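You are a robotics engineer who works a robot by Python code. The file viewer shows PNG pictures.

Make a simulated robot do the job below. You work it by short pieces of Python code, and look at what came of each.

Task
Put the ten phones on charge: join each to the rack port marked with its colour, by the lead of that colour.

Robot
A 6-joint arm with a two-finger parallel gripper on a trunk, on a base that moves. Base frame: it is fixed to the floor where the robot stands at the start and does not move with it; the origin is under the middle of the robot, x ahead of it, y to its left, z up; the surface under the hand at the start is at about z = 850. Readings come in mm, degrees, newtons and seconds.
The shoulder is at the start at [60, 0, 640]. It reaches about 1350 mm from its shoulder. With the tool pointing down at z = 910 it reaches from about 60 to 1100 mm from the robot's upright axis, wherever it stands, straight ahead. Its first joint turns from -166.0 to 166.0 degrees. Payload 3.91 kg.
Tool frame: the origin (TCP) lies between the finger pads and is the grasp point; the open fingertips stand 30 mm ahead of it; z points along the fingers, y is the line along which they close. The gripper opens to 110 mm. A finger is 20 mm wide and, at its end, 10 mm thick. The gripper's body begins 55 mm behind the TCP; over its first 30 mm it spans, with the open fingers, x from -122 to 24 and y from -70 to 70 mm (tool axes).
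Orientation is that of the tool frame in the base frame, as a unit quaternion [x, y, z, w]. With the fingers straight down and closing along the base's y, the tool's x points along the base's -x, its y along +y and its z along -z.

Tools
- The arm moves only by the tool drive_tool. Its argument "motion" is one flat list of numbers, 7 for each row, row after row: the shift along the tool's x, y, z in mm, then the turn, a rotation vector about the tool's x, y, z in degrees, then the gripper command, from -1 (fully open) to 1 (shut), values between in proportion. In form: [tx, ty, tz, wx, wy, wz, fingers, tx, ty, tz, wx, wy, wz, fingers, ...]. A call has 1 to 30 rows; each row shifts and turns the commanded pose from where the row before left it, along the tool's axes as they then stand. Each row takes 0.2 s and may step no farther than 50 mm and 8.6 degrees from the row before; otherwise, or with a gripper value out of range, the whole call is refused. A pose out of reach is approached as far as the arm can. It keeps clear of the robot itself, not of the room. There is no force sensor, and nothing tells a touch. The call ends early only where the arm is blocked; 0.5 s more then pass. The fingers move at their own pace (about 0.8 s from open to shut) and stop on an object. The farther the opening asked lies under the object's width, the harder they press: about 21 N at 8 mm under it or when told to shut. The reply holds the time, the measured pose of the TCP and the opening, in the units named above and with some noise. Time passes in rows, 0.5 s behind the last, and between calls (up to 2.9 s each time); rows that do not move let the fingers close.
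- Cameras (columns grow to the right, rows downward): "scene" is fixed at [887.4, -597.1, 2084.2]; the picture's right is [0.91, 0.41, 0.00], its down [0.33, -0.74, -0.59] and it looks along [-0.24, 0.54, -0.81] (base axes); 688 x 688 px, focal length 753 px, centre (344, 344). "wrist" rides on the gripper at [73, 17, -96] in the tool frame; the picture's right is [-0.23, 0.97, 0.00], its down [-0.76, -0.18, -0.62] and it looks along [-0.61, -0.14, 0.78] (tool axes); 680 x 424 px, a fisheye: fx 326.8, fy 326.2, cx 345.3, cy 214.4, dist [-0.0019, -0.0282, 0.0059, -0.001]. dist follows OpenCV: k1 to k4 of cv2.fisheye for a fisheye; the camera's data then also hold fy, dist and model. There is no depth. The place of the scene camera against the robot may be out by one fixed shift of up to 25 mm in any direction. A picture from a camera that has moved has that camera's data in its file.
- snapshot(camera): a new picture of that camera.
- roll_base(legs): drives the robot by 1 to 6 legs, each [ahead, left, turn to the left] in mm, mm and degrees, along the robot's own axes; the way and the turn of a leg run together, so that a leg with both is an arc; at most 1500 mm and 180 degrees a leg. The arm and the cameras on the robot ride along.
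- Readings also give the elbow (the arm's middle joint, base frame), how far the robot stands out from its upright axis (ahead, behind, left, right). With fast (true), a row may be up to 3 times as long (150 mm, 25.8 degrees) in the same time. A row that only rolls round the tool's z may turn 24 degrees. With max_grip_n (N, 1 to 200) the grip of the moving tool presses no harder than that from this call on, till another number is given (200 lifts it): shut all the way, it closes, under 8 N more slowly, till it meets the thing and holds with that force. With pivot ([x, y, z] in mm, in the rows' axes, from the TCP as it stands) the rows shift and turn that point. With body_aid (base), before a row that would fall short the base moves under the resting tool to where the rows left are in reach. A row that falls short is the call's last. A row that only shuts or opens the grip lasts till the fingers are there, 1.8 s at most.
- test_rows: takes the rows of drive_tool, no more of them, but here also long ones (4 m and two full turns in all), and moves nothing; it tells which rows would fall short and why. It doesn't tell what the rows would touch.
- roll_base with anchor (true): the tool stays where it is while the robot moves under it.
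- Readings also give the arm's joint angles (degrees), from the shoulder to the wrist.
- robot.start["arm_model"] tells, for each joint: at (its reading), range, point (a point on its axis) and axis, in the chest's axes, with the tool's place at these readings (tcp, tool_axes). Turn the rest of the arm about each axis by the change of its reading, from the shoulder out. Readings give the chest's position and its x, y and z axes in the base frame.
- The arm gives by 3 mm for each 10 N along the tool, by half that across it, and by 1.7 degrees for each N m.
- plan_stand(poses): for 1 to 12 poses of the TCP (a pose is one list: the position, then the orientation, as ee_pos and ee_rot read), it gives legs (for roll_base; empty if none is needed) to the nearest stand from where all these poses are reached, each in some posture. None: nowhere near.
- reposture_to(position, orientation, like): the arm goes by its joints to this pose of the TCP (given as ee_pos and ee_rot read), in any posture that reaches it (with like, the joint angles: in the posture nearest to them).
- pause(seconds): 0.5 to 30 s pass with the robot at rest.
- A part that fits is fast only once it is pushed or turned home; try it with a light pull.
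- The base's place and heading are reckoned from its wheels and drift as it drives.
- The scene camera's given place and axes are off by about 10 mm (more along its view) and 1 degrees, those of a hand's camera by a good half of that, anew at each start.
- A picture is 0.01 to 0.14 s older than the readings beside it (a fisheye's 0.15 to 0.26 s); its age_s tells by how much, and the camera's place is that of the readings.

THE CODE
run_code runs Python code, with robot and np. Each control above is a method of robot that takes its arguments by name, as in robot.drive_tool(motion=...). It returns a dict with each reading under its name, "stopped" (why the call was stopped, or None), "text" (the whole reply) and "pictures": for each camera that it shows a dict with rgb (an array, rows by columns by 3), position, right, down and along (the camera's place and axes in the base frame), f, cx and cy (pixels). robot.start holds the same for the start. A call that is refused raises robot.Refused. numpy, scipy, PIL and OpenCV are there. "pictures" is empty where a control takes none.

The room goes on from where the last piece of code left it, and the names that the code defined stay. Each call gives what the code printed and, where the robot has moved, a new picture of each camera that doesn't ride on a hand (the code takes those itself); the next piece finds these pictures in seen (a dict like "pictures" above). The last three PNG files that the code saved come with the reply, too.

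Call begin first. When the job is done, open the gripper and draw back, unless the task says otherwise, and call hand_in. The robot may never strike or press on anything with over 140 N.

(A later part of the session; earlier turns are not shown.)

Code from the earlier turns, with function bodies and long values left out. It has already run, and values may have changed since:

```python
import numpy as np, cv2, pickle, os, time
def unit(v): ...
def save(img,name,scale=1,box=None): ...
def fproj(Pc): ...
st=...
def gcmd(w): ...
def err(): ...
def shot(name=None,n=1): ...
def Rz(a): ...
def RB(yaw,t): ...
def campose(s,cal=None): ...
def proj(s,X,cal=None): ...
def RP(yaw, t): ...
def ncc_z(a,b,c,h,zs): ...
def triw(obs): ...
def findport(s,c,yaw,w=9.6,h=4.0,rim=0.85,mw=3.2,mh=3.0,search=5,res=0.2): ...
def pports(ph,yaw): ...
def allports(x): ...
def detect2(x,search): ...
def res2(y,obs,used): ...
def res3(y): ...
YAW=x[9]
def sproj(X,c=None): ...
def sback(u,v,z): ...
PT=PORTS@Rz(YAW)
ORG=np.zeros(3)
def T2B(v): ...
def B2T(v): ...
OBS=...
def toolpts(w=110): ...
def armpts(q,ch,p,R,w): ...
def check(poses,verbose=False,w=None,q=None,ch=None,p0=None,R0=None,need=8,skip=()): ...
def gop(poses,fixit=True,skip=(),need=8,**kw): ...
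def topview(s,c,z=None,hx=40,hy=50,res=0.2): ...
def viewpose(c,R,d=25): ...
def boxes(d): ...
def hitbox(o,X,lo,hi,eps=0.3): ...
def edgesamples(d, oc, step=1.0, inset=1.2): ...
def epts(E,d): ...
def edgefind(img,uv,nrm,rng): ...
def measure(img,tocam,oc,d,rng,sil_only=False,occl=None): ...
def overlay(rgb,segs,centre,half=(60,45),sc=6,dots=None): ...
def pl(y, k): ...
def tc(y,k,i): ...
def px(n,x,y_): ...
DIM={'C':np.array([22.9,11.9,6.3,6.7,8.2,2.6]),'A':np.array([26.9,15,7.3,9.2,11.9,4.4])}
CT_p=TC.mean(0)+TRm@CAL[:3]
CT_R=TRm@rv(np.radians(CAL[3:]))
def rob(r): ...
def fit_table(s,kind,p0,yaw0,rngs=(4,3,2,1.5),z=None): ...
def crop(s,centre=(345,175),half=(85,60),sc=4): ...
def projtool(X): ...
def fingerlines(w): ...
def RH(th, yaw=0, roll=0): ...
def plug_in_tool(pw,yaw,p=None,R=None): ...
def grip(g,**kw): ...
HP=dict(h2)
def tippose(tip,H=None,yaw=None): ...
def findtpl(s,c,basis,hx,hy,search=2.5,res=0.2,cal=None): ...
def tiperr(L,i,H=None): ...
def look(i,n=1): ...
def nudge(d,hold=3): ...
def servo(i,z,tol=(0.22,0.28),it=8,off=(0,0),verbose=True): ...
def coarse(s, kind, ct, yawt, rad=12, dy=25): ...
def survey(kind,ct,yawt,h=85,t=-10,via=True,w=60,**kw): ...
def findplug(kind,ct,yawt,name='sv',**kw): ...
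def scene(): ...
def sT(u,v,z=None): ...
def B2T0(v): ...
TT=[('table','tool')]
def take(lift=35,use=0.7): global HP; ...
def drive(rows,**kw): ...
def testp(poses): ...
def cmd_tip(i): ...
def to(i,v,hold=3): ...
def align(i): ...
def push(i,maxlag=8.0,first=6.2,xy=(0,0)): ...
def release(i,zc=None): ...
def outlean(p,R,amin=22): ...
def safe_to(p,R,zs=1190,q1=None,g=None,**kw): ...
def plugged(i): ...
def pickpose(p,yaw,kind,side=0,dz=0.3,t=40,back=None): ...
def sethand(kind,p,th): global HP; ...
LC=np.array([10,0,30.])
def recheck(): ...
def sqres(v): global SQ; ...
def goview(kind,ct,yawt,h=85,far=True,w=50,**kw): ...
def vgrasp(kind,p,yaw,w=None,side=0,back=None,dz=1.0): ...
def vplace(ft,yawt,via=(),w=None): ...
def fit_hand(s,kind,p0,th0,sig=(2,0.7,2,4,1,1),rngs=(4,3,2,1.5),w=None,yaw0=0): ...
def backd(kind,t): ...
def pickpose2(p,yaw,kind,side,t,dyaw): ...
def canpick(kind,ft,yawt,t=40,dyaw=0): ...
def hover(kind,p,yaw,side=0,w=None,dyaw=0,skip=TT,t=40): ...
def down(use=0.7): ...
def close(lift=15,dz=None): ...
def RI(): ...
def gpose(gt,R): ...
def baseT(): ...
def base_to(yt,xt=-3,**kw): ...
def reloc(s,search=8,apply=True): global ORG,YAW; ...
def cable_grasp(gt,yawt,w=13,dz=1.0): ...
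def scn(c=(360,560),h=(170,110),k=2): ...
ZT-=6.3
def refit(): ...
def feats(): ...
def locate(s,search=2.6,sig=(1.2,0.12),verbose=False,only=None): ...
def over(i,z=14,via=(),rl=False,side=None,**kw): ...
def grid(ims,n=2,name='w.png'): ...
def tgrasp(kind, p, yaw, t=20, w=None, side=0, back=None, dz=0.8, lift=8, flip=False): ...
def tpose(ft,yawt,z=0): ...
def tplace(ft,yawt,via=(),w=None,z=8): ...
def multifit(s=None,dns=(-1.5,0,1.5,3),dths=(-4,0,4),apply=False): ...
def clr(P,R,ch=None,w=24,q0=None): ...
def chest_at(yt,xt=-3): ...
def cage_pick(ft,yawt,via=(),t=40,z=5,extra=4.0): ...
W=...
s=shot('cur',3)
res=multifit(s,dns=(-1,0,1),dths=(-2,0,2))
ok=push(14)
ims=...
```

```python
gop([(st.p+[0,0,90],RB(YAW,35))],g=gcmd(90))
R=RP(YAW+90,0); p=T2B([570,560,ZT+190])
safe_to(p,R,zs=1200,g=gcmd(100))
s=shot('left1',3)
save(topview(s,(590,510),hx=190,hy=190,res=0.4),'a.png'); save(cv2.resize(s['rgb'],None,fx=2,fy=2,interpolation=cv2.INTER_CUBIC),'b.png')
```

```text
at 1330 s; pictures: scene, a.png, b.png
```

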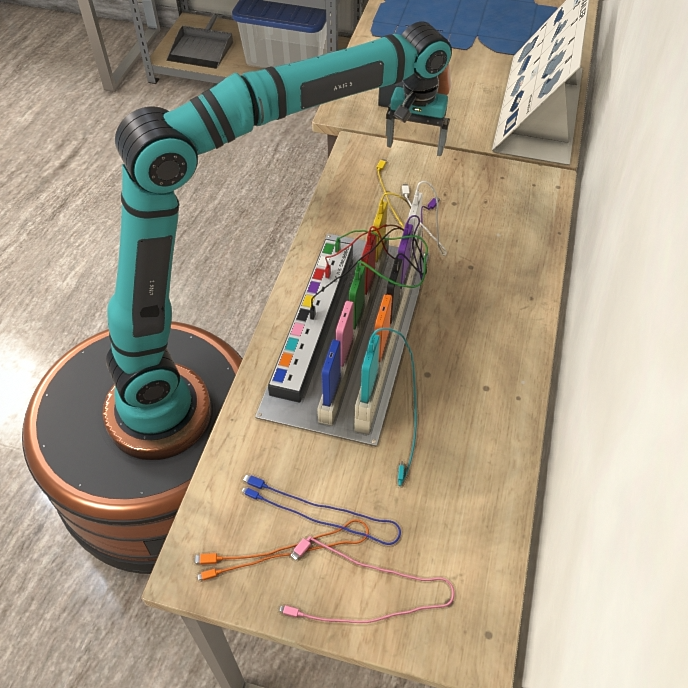

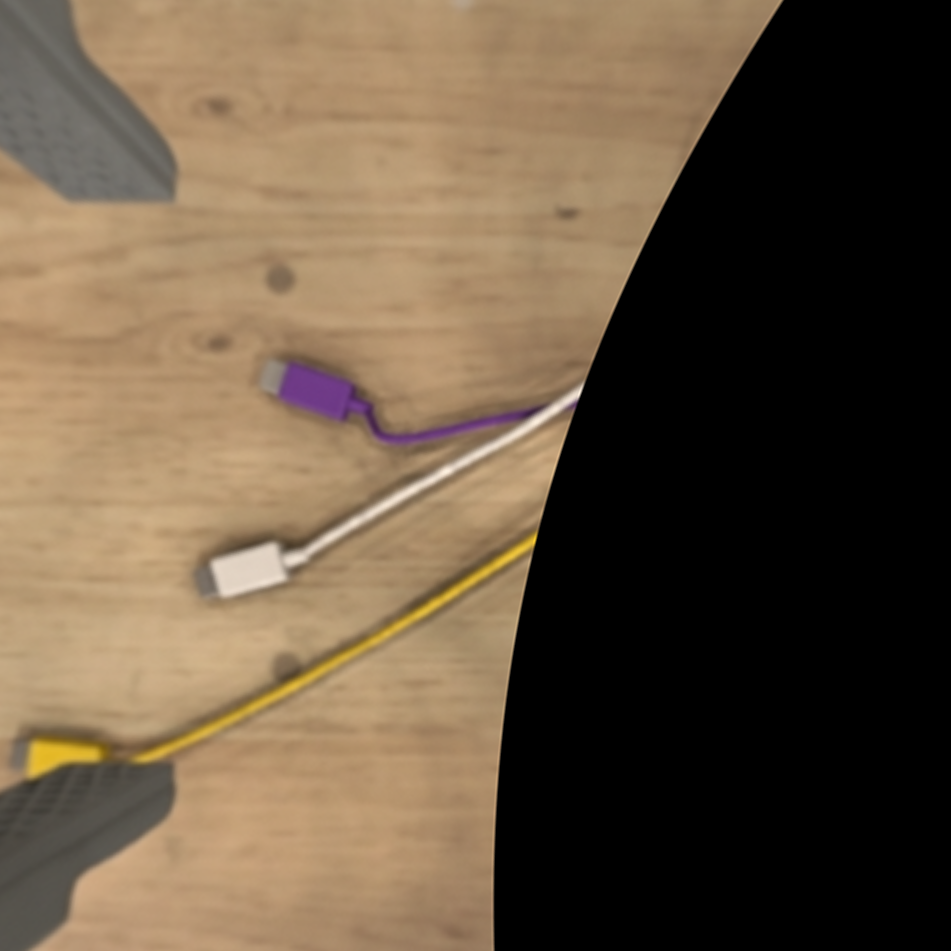

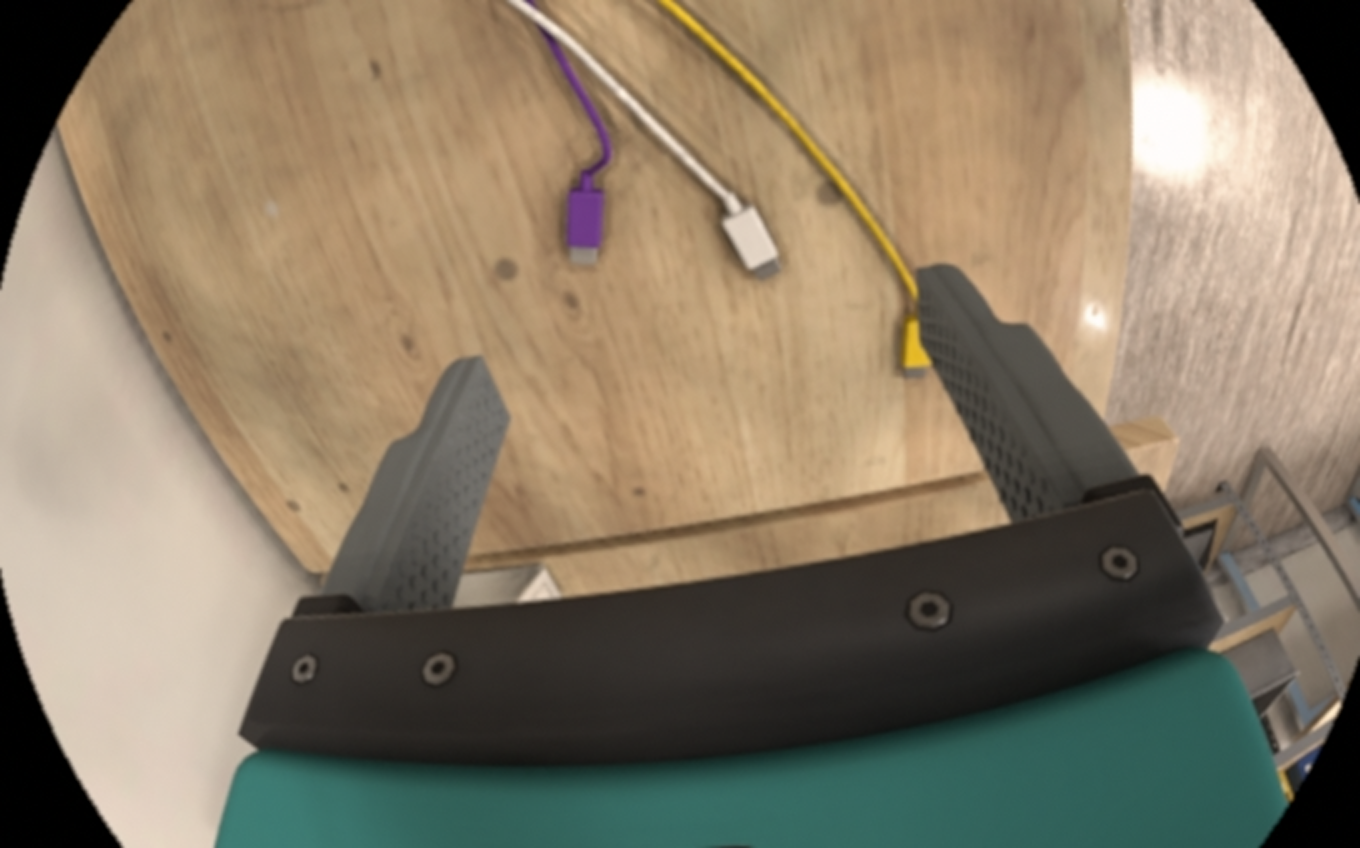

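```python
OBS['arcs']=([530,150,1000],[660,390,1075]); OBS['arcs2']=([600,150,1000],[680,385,1115])
for nm,ft,ys in (('white',(547,614),(106,80,55)),('white2',(545,700),(100,90,80)),('white3',(560,670),(90,75,60)),('purple',(627,587),(72,50,45,30)),('purple2',(630,620),(72,50,40)),('yellow',(477,689),(87,))):
    out=[]
    for y0 in ys:
        P,R=pickpose2(T2B([ft[0],ft[1],0]),YAW+y0,'A',0,40,0); q,k,c=clr(P,R); out.append('%d:%s-%s %.0f j6 %.0f j7 %.0f|'%(y0,k[0][0],k[0][1],c,q[4],q[5]))
    print(nm,ft,' '.join(out))
```

```text
white (547, 614) 106:arcs-fore -27 j6 60 j7 -92| 80:arcs-wrist -6 j6 40 j7 -68| 55:table-cam 33 j6 26 j7 -21|
white2 (545, 700) 100:arcs-fore 33 j6 53 j7 -82| 90:table-cam 33 j6 45 j7 -72| 80:table-cam 33 j6 38 j7 -60|
white3 (560, 670) 90:arcs-fore 19 j6 47 j7 -75| 75:table-cam 33 j6 36 j7 -56| 60:table-cam 33 j6 27 j7 -28|
purple (627, 587) 72:arcs-fore -41 j6 39 j7 -64| 50:arcs-wrist 0 j6 26 j7 -23| 45:arcs-wrist 11 j6 25 j7 -10| 30:table-cam 33 j6 27 j7 29|
purple2 (630, 620) 72:arcs-fore -16 j6 38 j7 -60| 50:arcs-fore 30 j6 26 j7 -18| 40:table-cam 33 j6 26 j7 8|
yellow (477, 689) 87:table-cam 33 j6 40 j7 -66|
at 1330 s; pictures: none, as the robot has not moved
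```

```python
gop([(T2B([550,605,ZT+85]),RP(YAW+106,3))],g=gcmd(50),hold=3,skip=TT)
pP,yP,im=findplug('A',(551,601),106,rad=8,dy=10)
grid([im,topview(st.shots['sv'],(551,601),hx=30,hy=30,res=0.15)],2)
```

```text
plug A front T [545.82 611.92 854.45] yawT 105.5 coarse [545.19 612.41 856.27] 108 183
at 1331 s; pictures: scene, w.png
```

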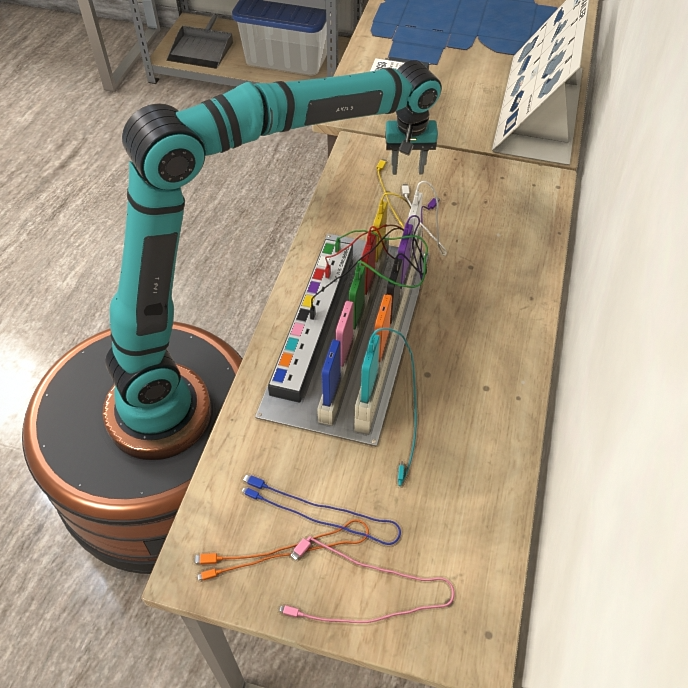

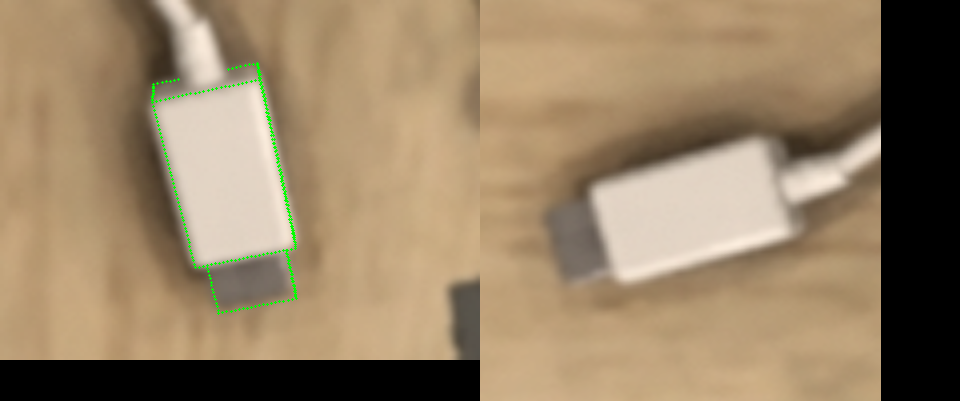

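```python
ims=tgrasp('A',pP,yP,t=8,w=23,lift=5)
pP,yP,im=tplace((562,690),92,z=4)
for dy in(0,-10,-20):
    P,R=pickpose2(pP,yP,'A',0,40,dy); print(dy,clr(P,R)[:2])
grid(ims+[im,st.shots['sv']['rgb']],2)
```

```text
opening 15.2
plug A front T [552.97 666.45 854.45] yawT 92.5 coarse [549.04 672.09 856.27] 104 8
0 (array([-49.55,   8.89, 104.98,  43.34,  48.19, -77.32]), (('arcs', np.str_('fore')), 17.5))
-10 (array([-51.07,   7.2 , 107.09,  40.36,  40.84, -66.55]), (('arcs', np.str_('fore')), 32.7))
-20 (array([-52.95,   5.86, 108.72,  34.25,  34.02, -52.68]), (('table', np.str_('cam')), 33.3))
at 1343 s; pictures: scene, w.png
```

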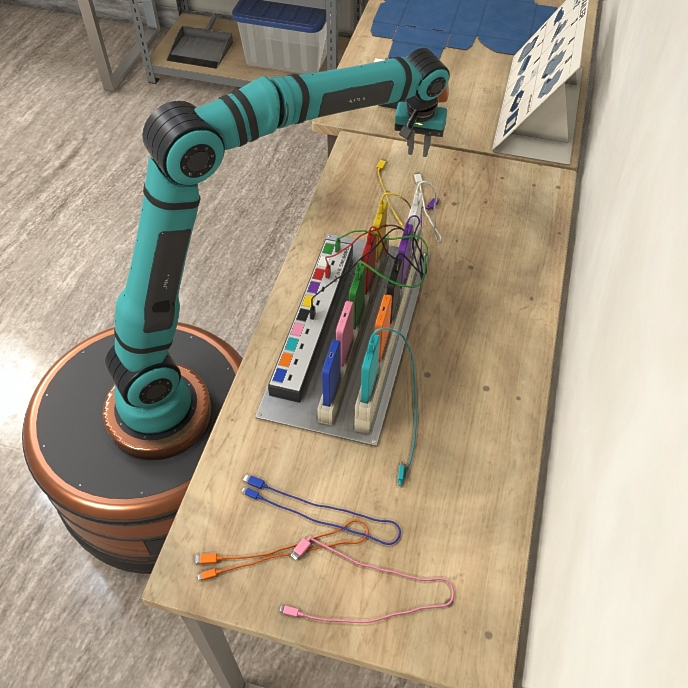

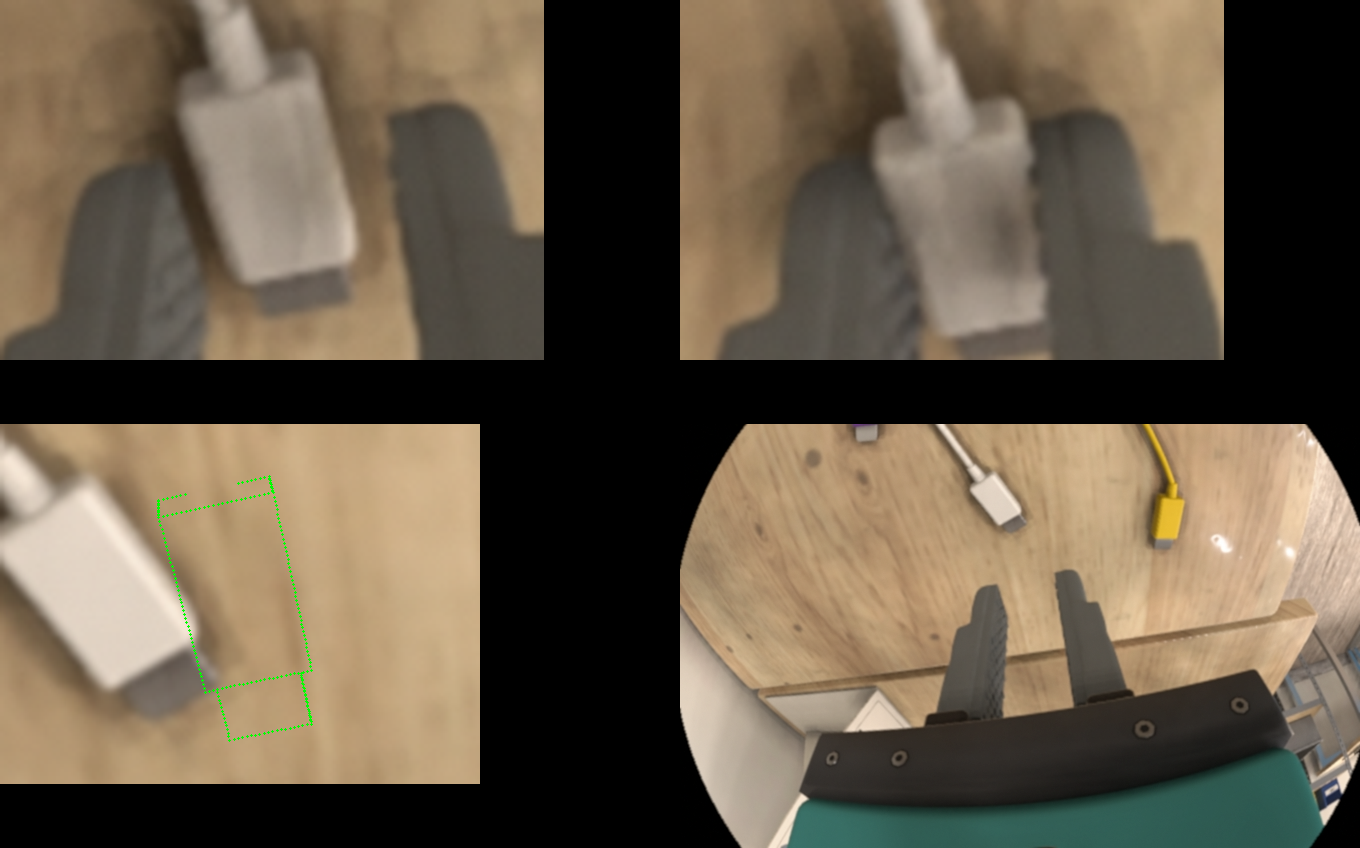

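```python
gop([(T2B([572,652,ZT+85]),RP(YAW+100,3))],g=gcmd(50),hold=3,skip=TT)
pP,yP,im=findplug('A',(573,648),110,rad=12,dy=14)
for t in (40,37):
  for dy in(-20,-26):
    P,R=pickpose2(pP,yP,'A',0,t,dy); print(t,dy,clr(P,R)[:2])
grid([im],1)
```

```text
plug A front T [566.24 659.96 854.45] yawT 111.8 coarse [566.18 660.61 856.27] 112 161
40 -20 (array([-48.25,   9.81, 103.8 ,  43.31,  48.78, -77.67]), (('arcs', np.str_('fore')), 4.3))
40 -26 (array([-49.1 ,   8.75, 105.15,  41.9 ,  44.33, -71.59]), (('arcs', np.str_('fore')), 13.3))
37 -20 (array([-48.88,  10.12, 102.61,  38.85,  49.82, -73.83]), (('arcs', np.str_('fore')), 10.9))
37 -26 (array([-49.67,   9.14, 103.86,  37.17,  45.75, -67.4 ]), (('arcs', np.str_('fore')), 18.4))
at 1345 s; pictures: scene, w.png
```

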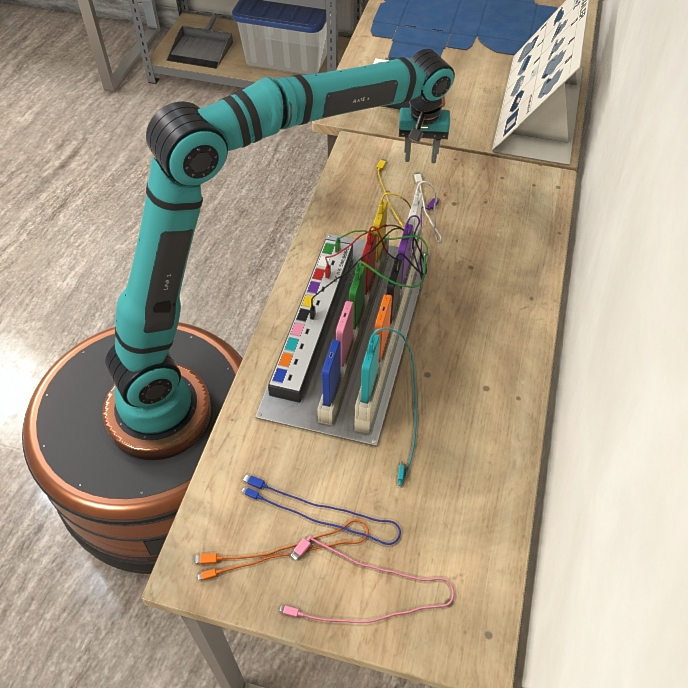

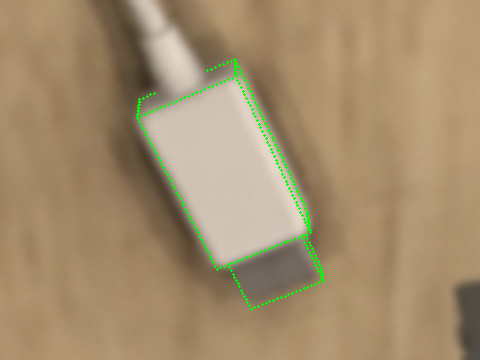

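```python
SK=TT+[('arcs','fore'),('arcs','wrist')]
a=hover('A',pP,yP,dyaw=-20,t=38,skip=SK); b=down(); c=close(dz=float(np.clip(st.pick['gap']+0.3,2.0,3.0))); res=multifit(dns=(-1,0,1.5),dths=(-2,2))
grid([a,b,c,res[0]['im'],crop(st.shots['cur'],(345,165),(45,36),5)],3)
```

```text
hover: plug seen off by [ 0.17 -0.09 -0.52] yaw 0.6 read [0.82 0.86 1.  ] [-48.7, 9.5, 0.0, 102.3, 39.4, 50.2, -73.9]
before closing: gap 1.7 [ 0.02  0.84  0.25 -0.86  0.72 -1.31]
opening 15.3 15.3 a 19.1 in hand [ 0.79  0.08  1.09 -1.37 -0.44  0.05]
35.5 p [-8.72  0.09 38.28] th 50.7 a 19.7 n 5.4 [-0.48 -0.08]
34.9 p [-8.79  0.08 38.43] th 50.6 a 19.9 n 5.4 [-0.45 -0.02]
34.5 p [-8.82  0.07 38.45] th 51.0 a 19.9 n 5.3 [-0.4  -0.27]
33.3 p [-8.76  0.1  38.33] th 50.3 a 19.8 n 5.6 [-0.45  0.18]
21.0 p [-7.92 -0.13 39.52] th 48.0 a 19.7 n 4.9 [-0.74 -0.25]
at 1353 s; pictures: scene, w.png
```

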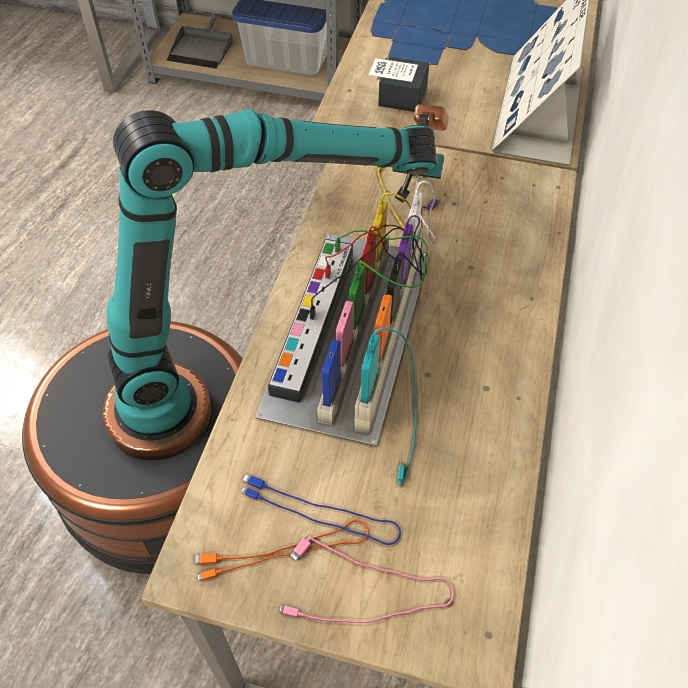

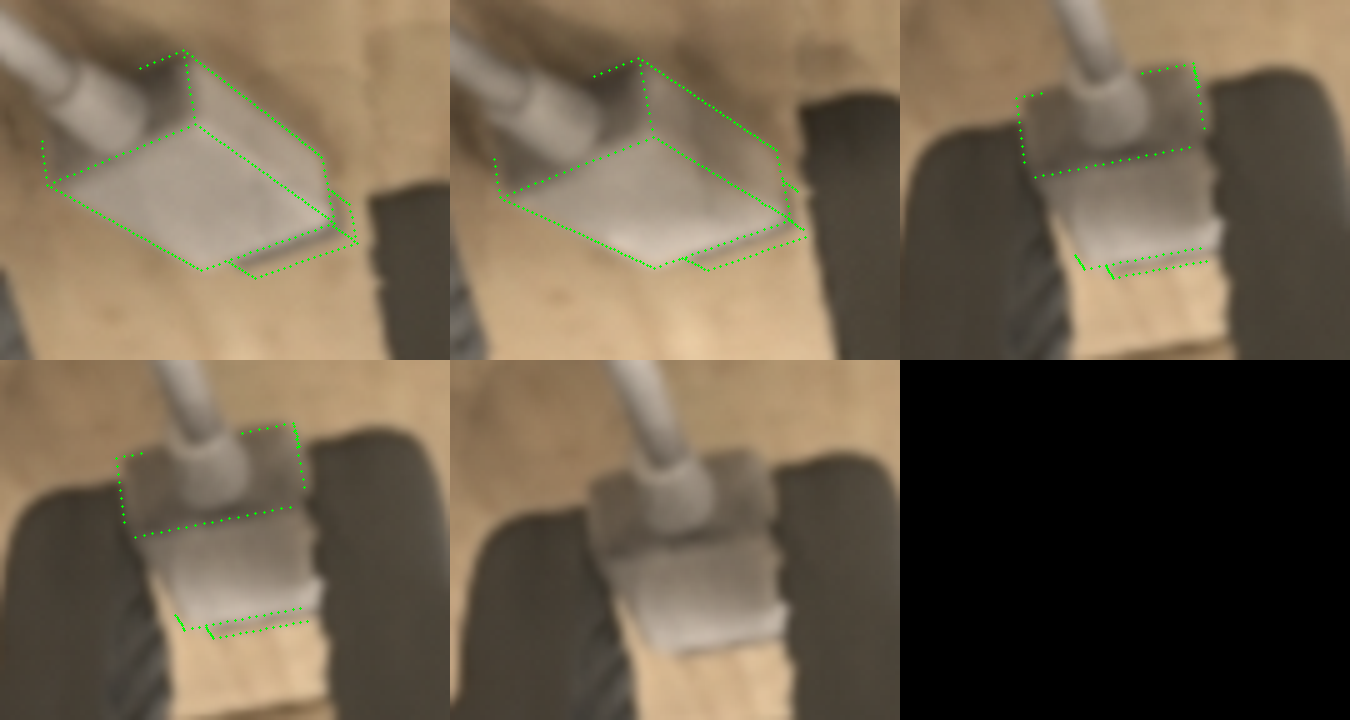

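```python
def slide_n(p,th,n):
    R=RH(th); r=unit(p-CT_p); k=(n-(p-LC)@R[:,2])/(r@R[:,2]); p2=p+k*r
    print('slid by %.1f: a %.1f'%(k,(p2-LC)@R[:,0])); return p2
sethand('A',slide_n(res[0]['p'],50.7,4.5),51.0)
W=[gpose([568,655,930],RP(YAW+92,28)),gpose([600,570,1080],RP(YAW+105,8)),gpose([610,470,1170],RP(YAW+145,-8)),gpose([590,380,1180],RB(YAW-12,28)),gpose([565,310,1170],RI())]
print(testp(W)); gop(W,skip=SK,step=22,hold=2); a=scn((385,240),(100,90),3)
W=[gpose([510,298,1130],RI()),gpose([470,295,1040],RI()),tippose(T2B(PT[8]+[0,0,45]))]
print(testp(W)); gop(W,step=18,hold=3); print(st.r['joint angles'])
s=shot('cur',3); res=multifit(s,dns=(-1,0,1),dths=(-2,0,2))
grid([a,scn((385,240),(100,90),3),s['rgb'],res[0]['im']],2)
```

```text
slid by 2.9: a 22.5
every row is in reach
every row is in reach
[-53.8, -28.4, 0.0, 131.0, -47.7, 47.0, -111.6]
20.8 p [-8.62 -0.16 41.99] th 46.8 a 21.8 n 4.0 [-0.74  0.13]
20.7 p [-9.9   0.1  41.01] th 51.6 a 22.4 n 3.7 [-0.11  0.24]
19.8 p [-9.93  0.24 40.81] th 50.3 a 22.2 n 4.4 [-0.07 -0.07]
19.6 p [-10.84  -0.13  39.7 ] th 53.0 a 22.5 n 4.8 [-0.52  0.29]
19.4 p [-8.78 -0.11 41.85] th 47.7 a 21.9 n 3.9 [-0.62  0.23]
at 1365 s; pictures: scene, w.png
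```

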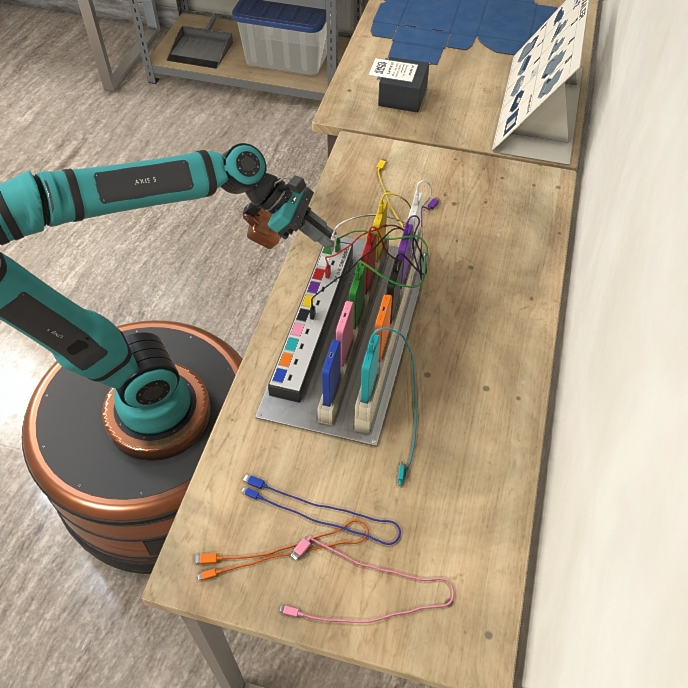

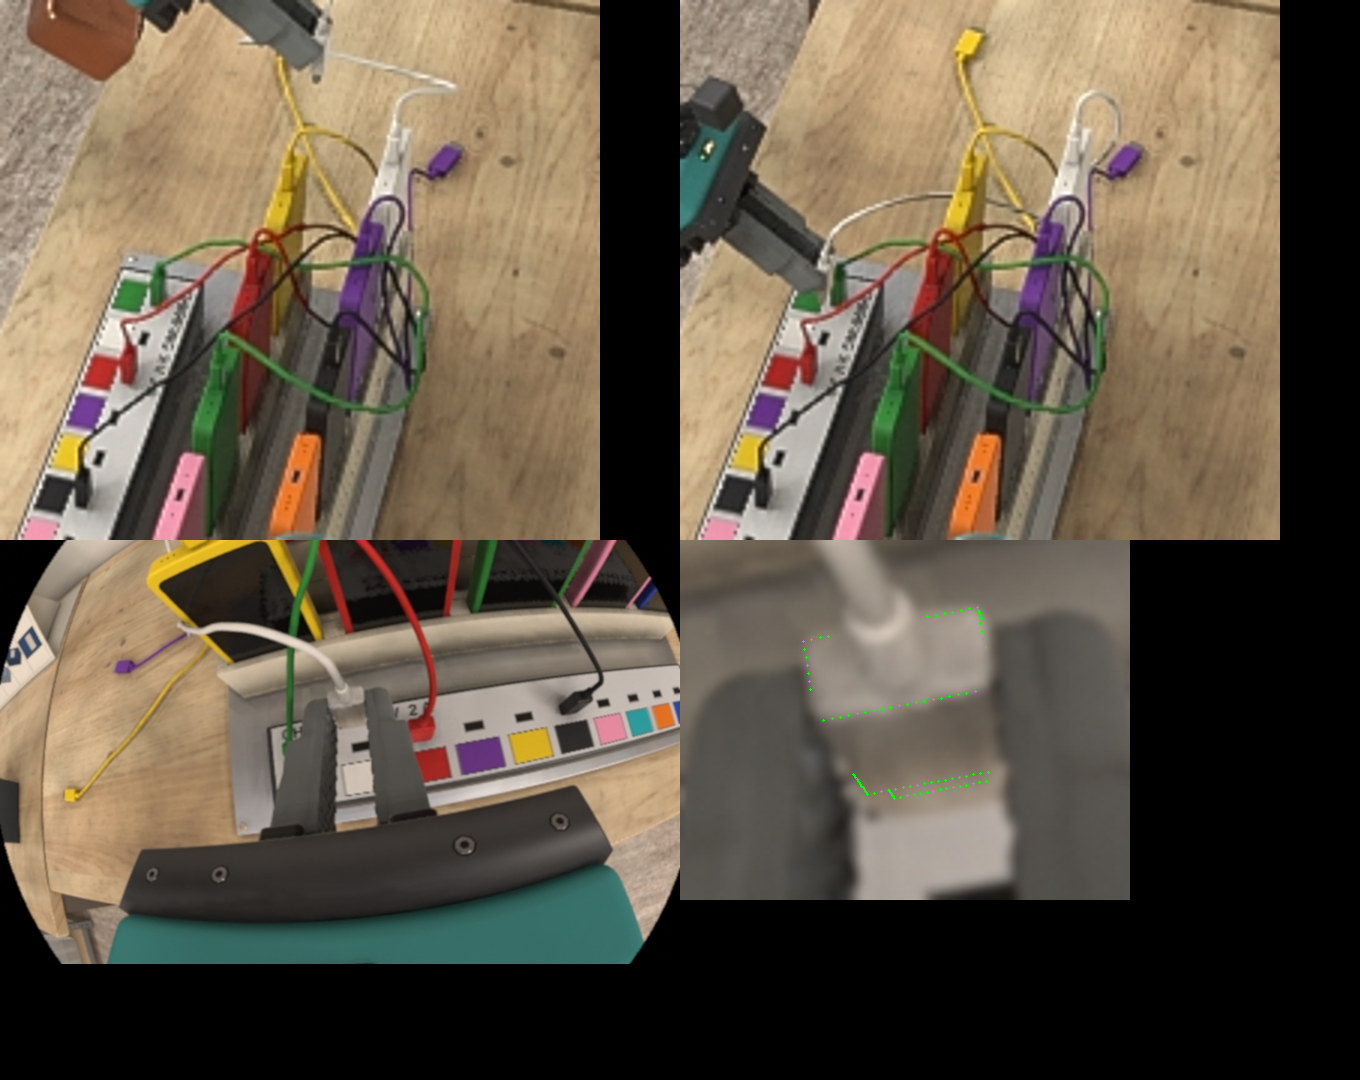

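```python
s=shot('cur',4)
def ov(s,p,th,k=7):
    d=DIM[HP['kind']]; R=RH(th); E=edgesamples(d,R.T@(CT_p-p),0.7,0); uv=fproj((epts(E,d)@R.T+p-CT_p)@CT_R)
    return overlay(s['rgb'],[(uv,(0,255,0))],(345,168),(36,32),k)
grid([crop(st.shots['held'],(345,168),(36,32),7),crop(s,(345,168),(36,32),7),ov(st.shots['held'],HP['p'],50.7),ov(s,HP['p'],50.7)],2); print(st.r['opening'])
```

```text
15.3
at 1365 s; pictures: w.png
```

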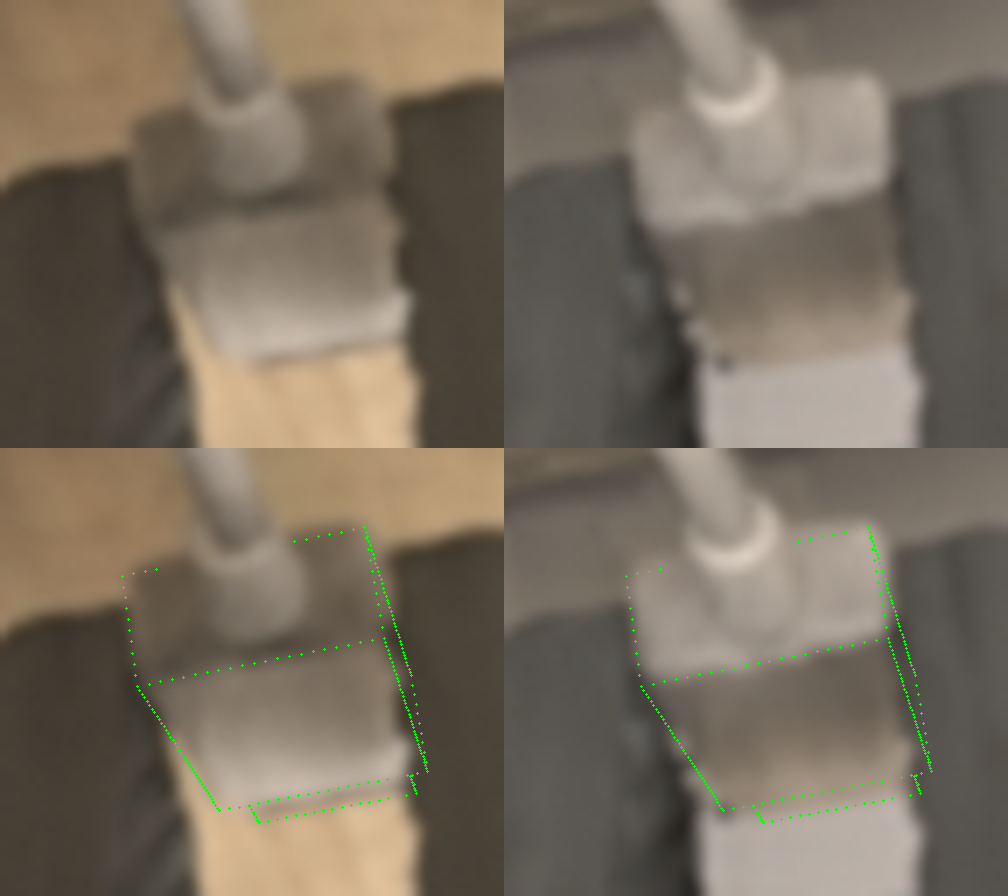

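```python
ims=over(8); ok=push(8); ims.append(crop(st.s,(345,170),(60,45),5))
if ok: ims+=release(8); plugged(8)
grid(ims,2)
```

```text
Traceback (most recent call last):
  File "code168", line 1, in <module>
    ims=over(8); ok=push(8); ims.append(crop(st.s,(345,170),(60,45),5))
TypeError: 'NoneType' object is not subscriptable
at 1366 s; pictures: scene
```

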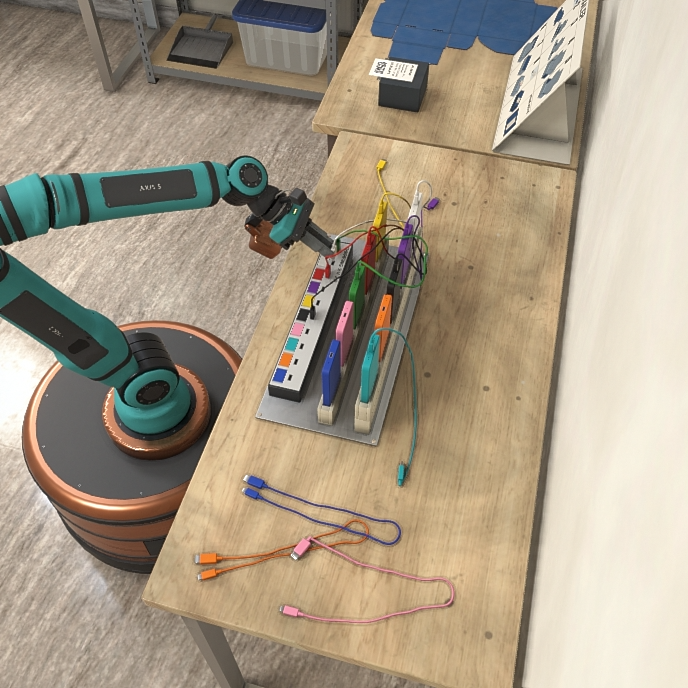

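```python
s=shot('cur',2); L=locate(s,search=8,sig=(8,0.8),verbose=True); print(err())
uv=np.array([proj(s,T2B(PT[i]))[0] for i in range(10)])
save(overlay(s['rgb'],[(uv,(255,0,0))],(440,180),(200,80),3),'w.png')
```

```text
[ 0.44 -1.32  0.66  0.26 -0.64  0.06] {'slot2': [0.01, 0.08], 'slot3': [-0.1, -0.19], 'slot5': [-0.02, -0.01], 'slot6': [-0.01, 0.02], 'sq2': [0.16, -0.03], 'sq4': [0.11, -0.01], 'sq5': [0.09, -0.12], 'sq6': [0.05, 0.09]}
(array([ 0.57,  0.14, -0.38]), array([ 0.23,  0.1 , -0.08]))
at 1366 s; pictures: w.png
```

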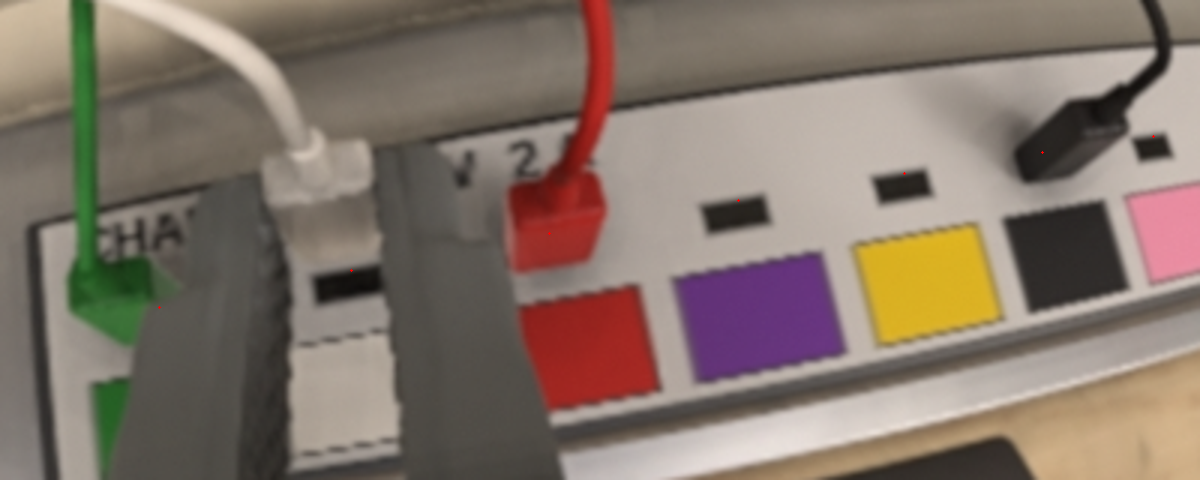

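```python
def reloc(s,search=8,apply=True,sig=(8,0.8)):
    global ORG,YAW
    L=locate(s,search=search,sig=sig)
    if L is None or L['n']<3: print('reloc failed'); return None
    o,Rc=campose(s); a=-L['y'][5]; print('reloc shift',L['y'],'marks',L['n'],L['bad'])
    if apply:
        c=B2T(L['p']); pr=o-Rc@CT_R.T@CT_p
        YAW=YAW+a; ORG=pr-Rz(YAW)@c; ORG[2]=0
    return L
def look(i,n=1):
    s=shot('cur',n); L=locate(s)
    if L is None or L['n']<3: L=locate(s,search=6,sig=(4,0.12))
    e,sd=tiperr(L,i); st.L=L; st.s=s
    return e,sd
reloc(shot('cur',2),sig=(8,0.12)); print(YAW,ORG)
ims=over(8); ok=push(8); ims.append(crop(st.s,(345,170),(60,45),5))
if ok: ims+=release(8); plugged(8)
grid(ims,2)
```

```text
reloc shift [ 2.48 -0.72  0.65  0.04 -0.04  0.02] marks 8 0
9.964709868025693 [-3.47  0.    0.  ]
aligned [-0.24  0.15  1.49] sd [0.2  0.17 0.44] marks 5 0 scatter [0.21 0.15 0.38] rot [ 0.11  0.11 -0.28]
['slot5', 'slot6', 'sq4', 'sq5', 'sq6']
seated 0.8:(-0.2 -0.3 0.4) -0.7:(-0.4 0.2 -0.2) -2.2:(-0.4 0.3 -0.6) -3.7:(-0.5 0.3 -1.1) -5.2:(-0.5 -0.1 -2.4) -7.2:(-0.5 -0.1 -3.5) -9.2:(-0.6 -0.1 -6.5) -11.2:(-0.6 -0.1 -7.6) -13.2:(-0.4 -0.2 -8.1) -15.2:(-0.8 0.1 -7.8)
at 1384 s; pictures: scene, w.png
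```

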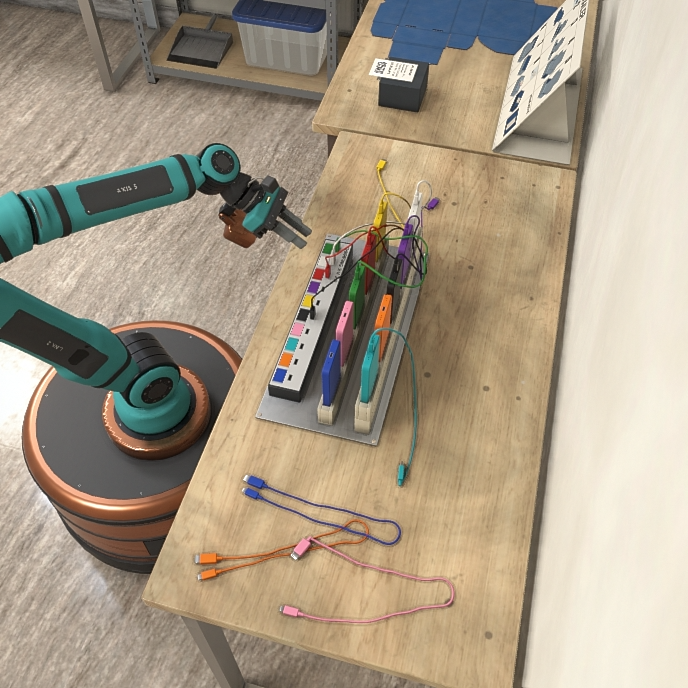

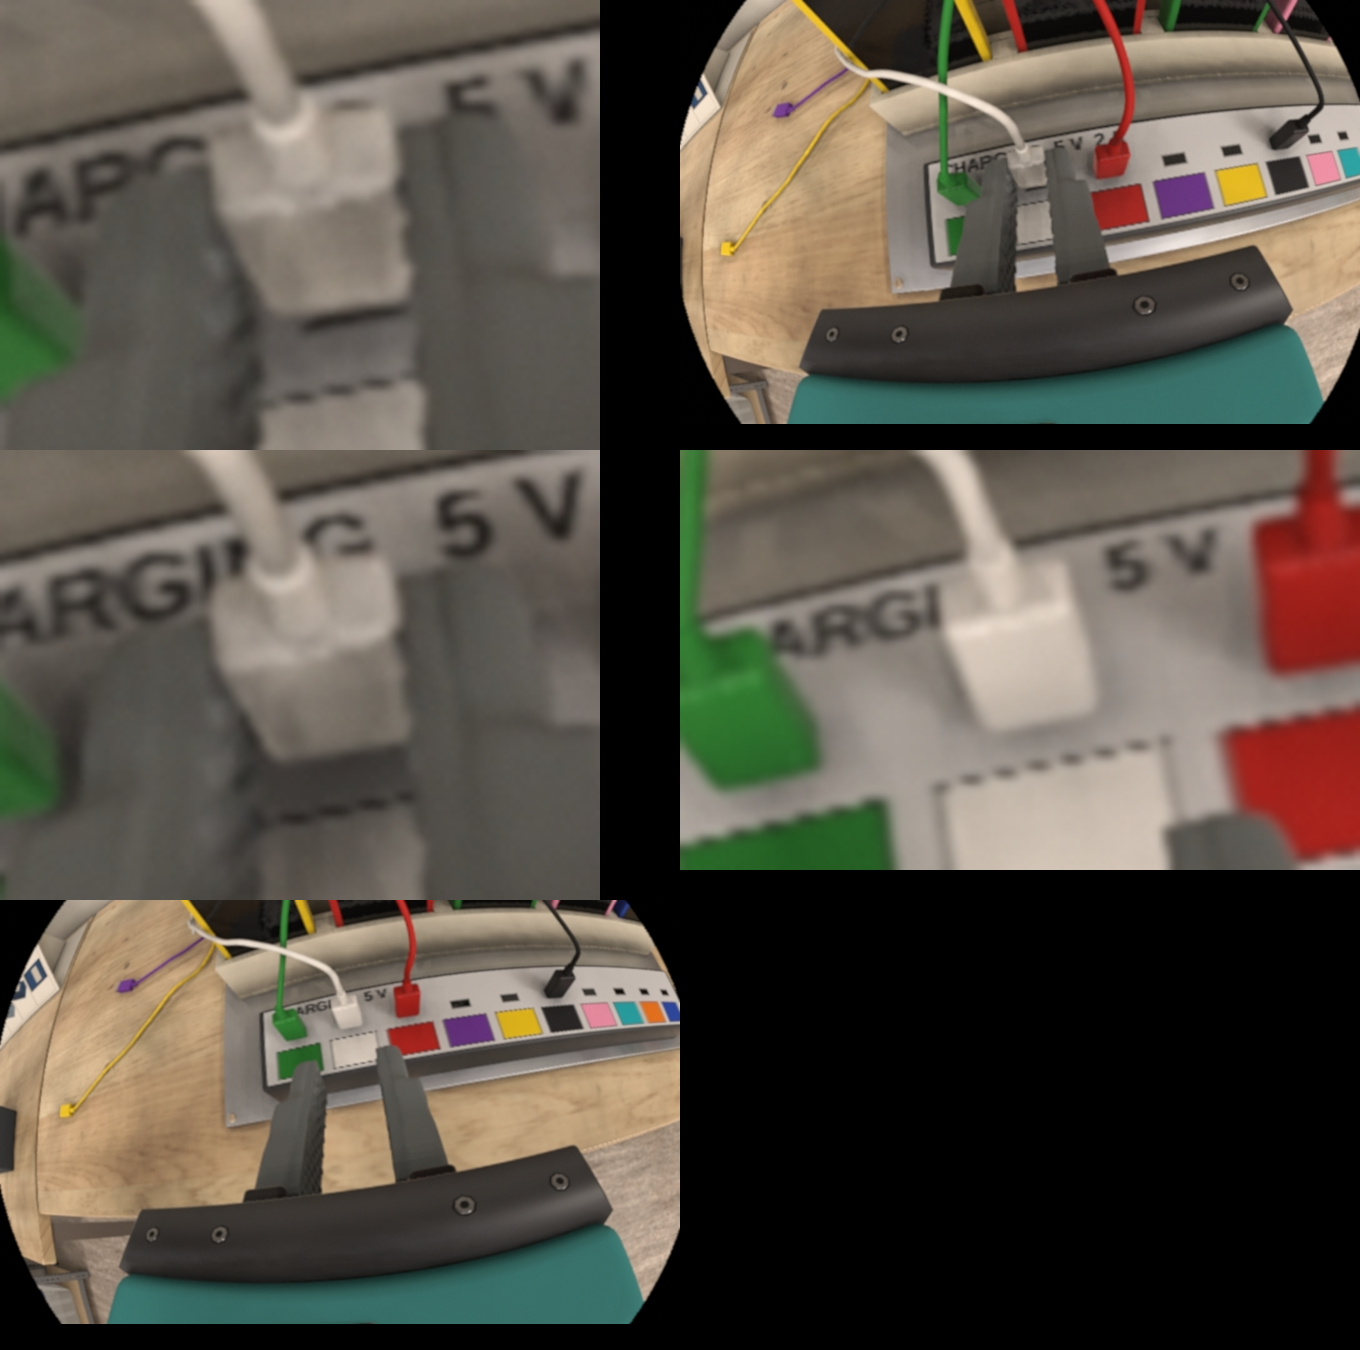

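```python
gop([(T2B([400,300,1080]),RB(YAW,45)),(T2B([480,320,1220]),RB(YAW,25)),(T2B([660,340,1220]),RB(YAW,18))],g=gcmd(100),hold=3)
s=shot('top',3); save(cv2.resize(s['rgb'],None,fx=2,fy=2,interpolation=cv2.INTER_CUBIC),'a.png')
gop([(T2B([700,400,1200]),RP(YAW+150,-5)),(T2B([740,400,1150]),RP(YAW+90,0))],hold=3)
s=shot('top2',3); save(cv2.resize(s['rgb'],None,fx=2,fy=2,interpolation=cv2.INTER_CUBIC),'b.png')
```

```text
NOT OK margin 10.7 ikerr 0.0 jump 4.6 q end [-35.  18.  59.  -0. 103. -65.] j7 -151.0 -65.0 {('arcs2', 'tool'): 7.1}
Traceback (most recent call last):
  File "code171", line 3, in <module>
    gop([(T2B([700,400,1200]),RP(YAW+150,-5)),(T2B([740,400,1150]),RP(YAW+90,0))],hold=3)
    ~~~^^^^^^^^^^^^^^^^^^^^^^^^^^^^^^^^^^^^^^^^^^^^^^^^^^^^^^^^^^^^^^^^^^^^^^^^^^^^^^^^^^
RuntimeError: path not ok
at 1388 s; pictures: scene, a.png
```

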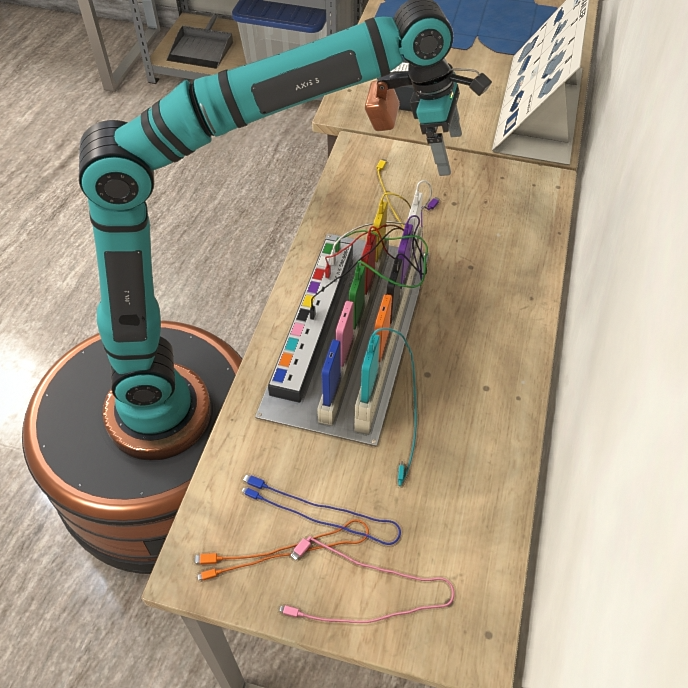

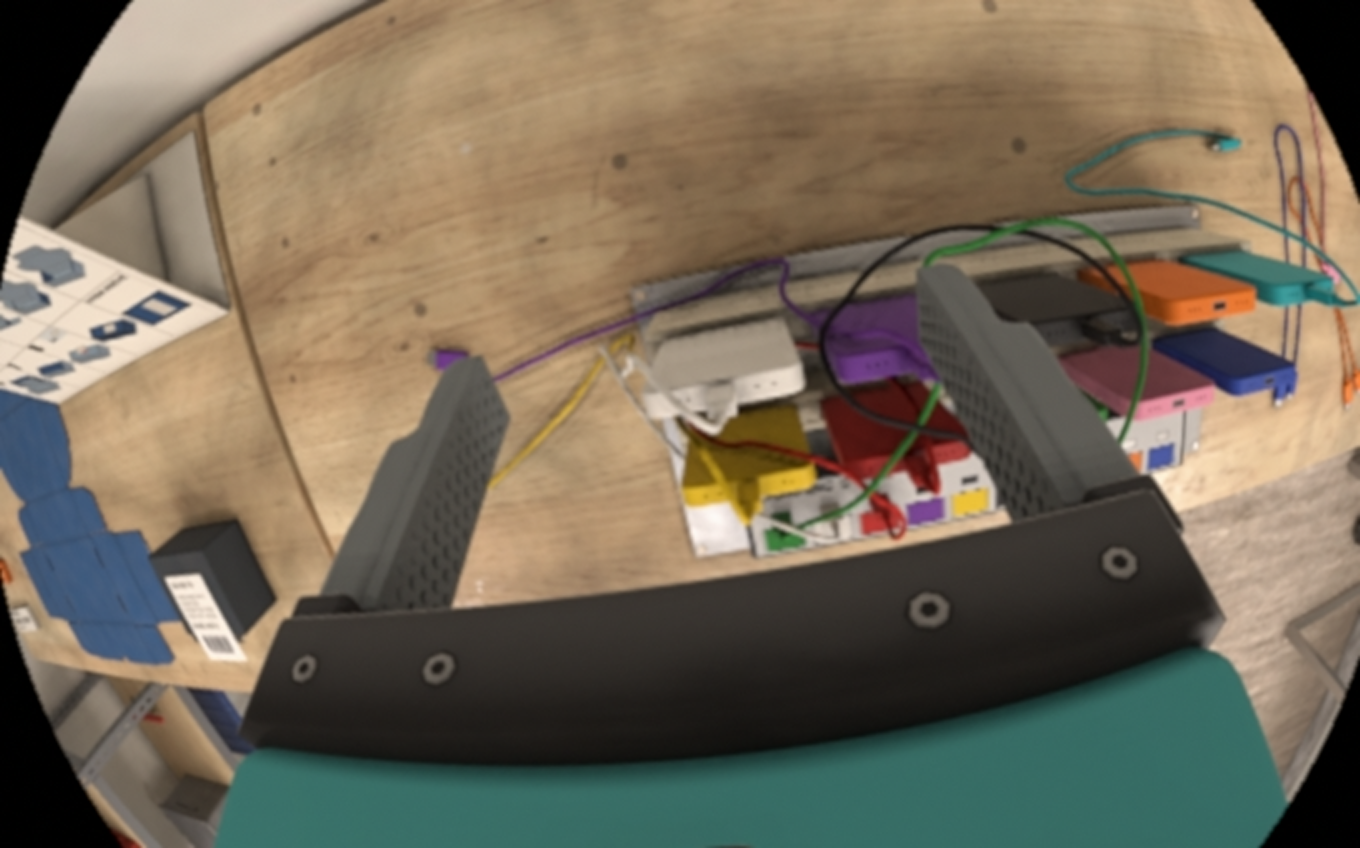

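```python
for ft in((627,587),(660,585),(700,580),(750,560)):
    out=[]
    for y0 in (55,45,35,25,15):
        P,R=pickpose2(T2B([ft[0],ft[1],0]),YAW+y0,'A',0,40,0); q,k,c=clr(P,R); out.append('%d:%s-%s %.0f|'%(y0,k[0][0],k[0][1],c))
    print(ft,' '.join(out))
gop([(T2B([650,470,1200]),RP(YAW+150,-5)),(T2B([635,560,1150]),RP(YAW+85,0)),(T2B([626,583,ZT+85]),RP(YAW+72,0))],hold=3,g=gcmd(50))
pP,yP,im=findplug('A',(623,574),72,rad=10,dy=12)
grid([im,st.shots['sv']['rgb']],2)
```

```text
(627, 587) 55:arcs-wrist -8| 45:arcs-wrist 11| 35:table-cam 33| 25:table-cam 33| 15:table-cam 33|
(660, 585) 55:arcs-fore -23| 45:arcs-fore 2| 35:arcs-fore 27| 25:table-cam 33| 15:table-cam 33|
(700, 580) 55:arcs-fore -43| 45:arcs-fore -20| 35:arcs-fore 3| 25:arcs-fore 25| 15:table-cam 33|
(750, 560) 55:arcs-fore -55| 45:arcs-fore -52| 35:arcs-fore -34| 25:arcs-fore -12| 15:arcs-fore 8|
plug A front T [629.53 584.43 854.45] yawT 72.0 coarse [629.83 584.66 856.27] 72 60
at 1394 s; pictures: scene, w.png
```

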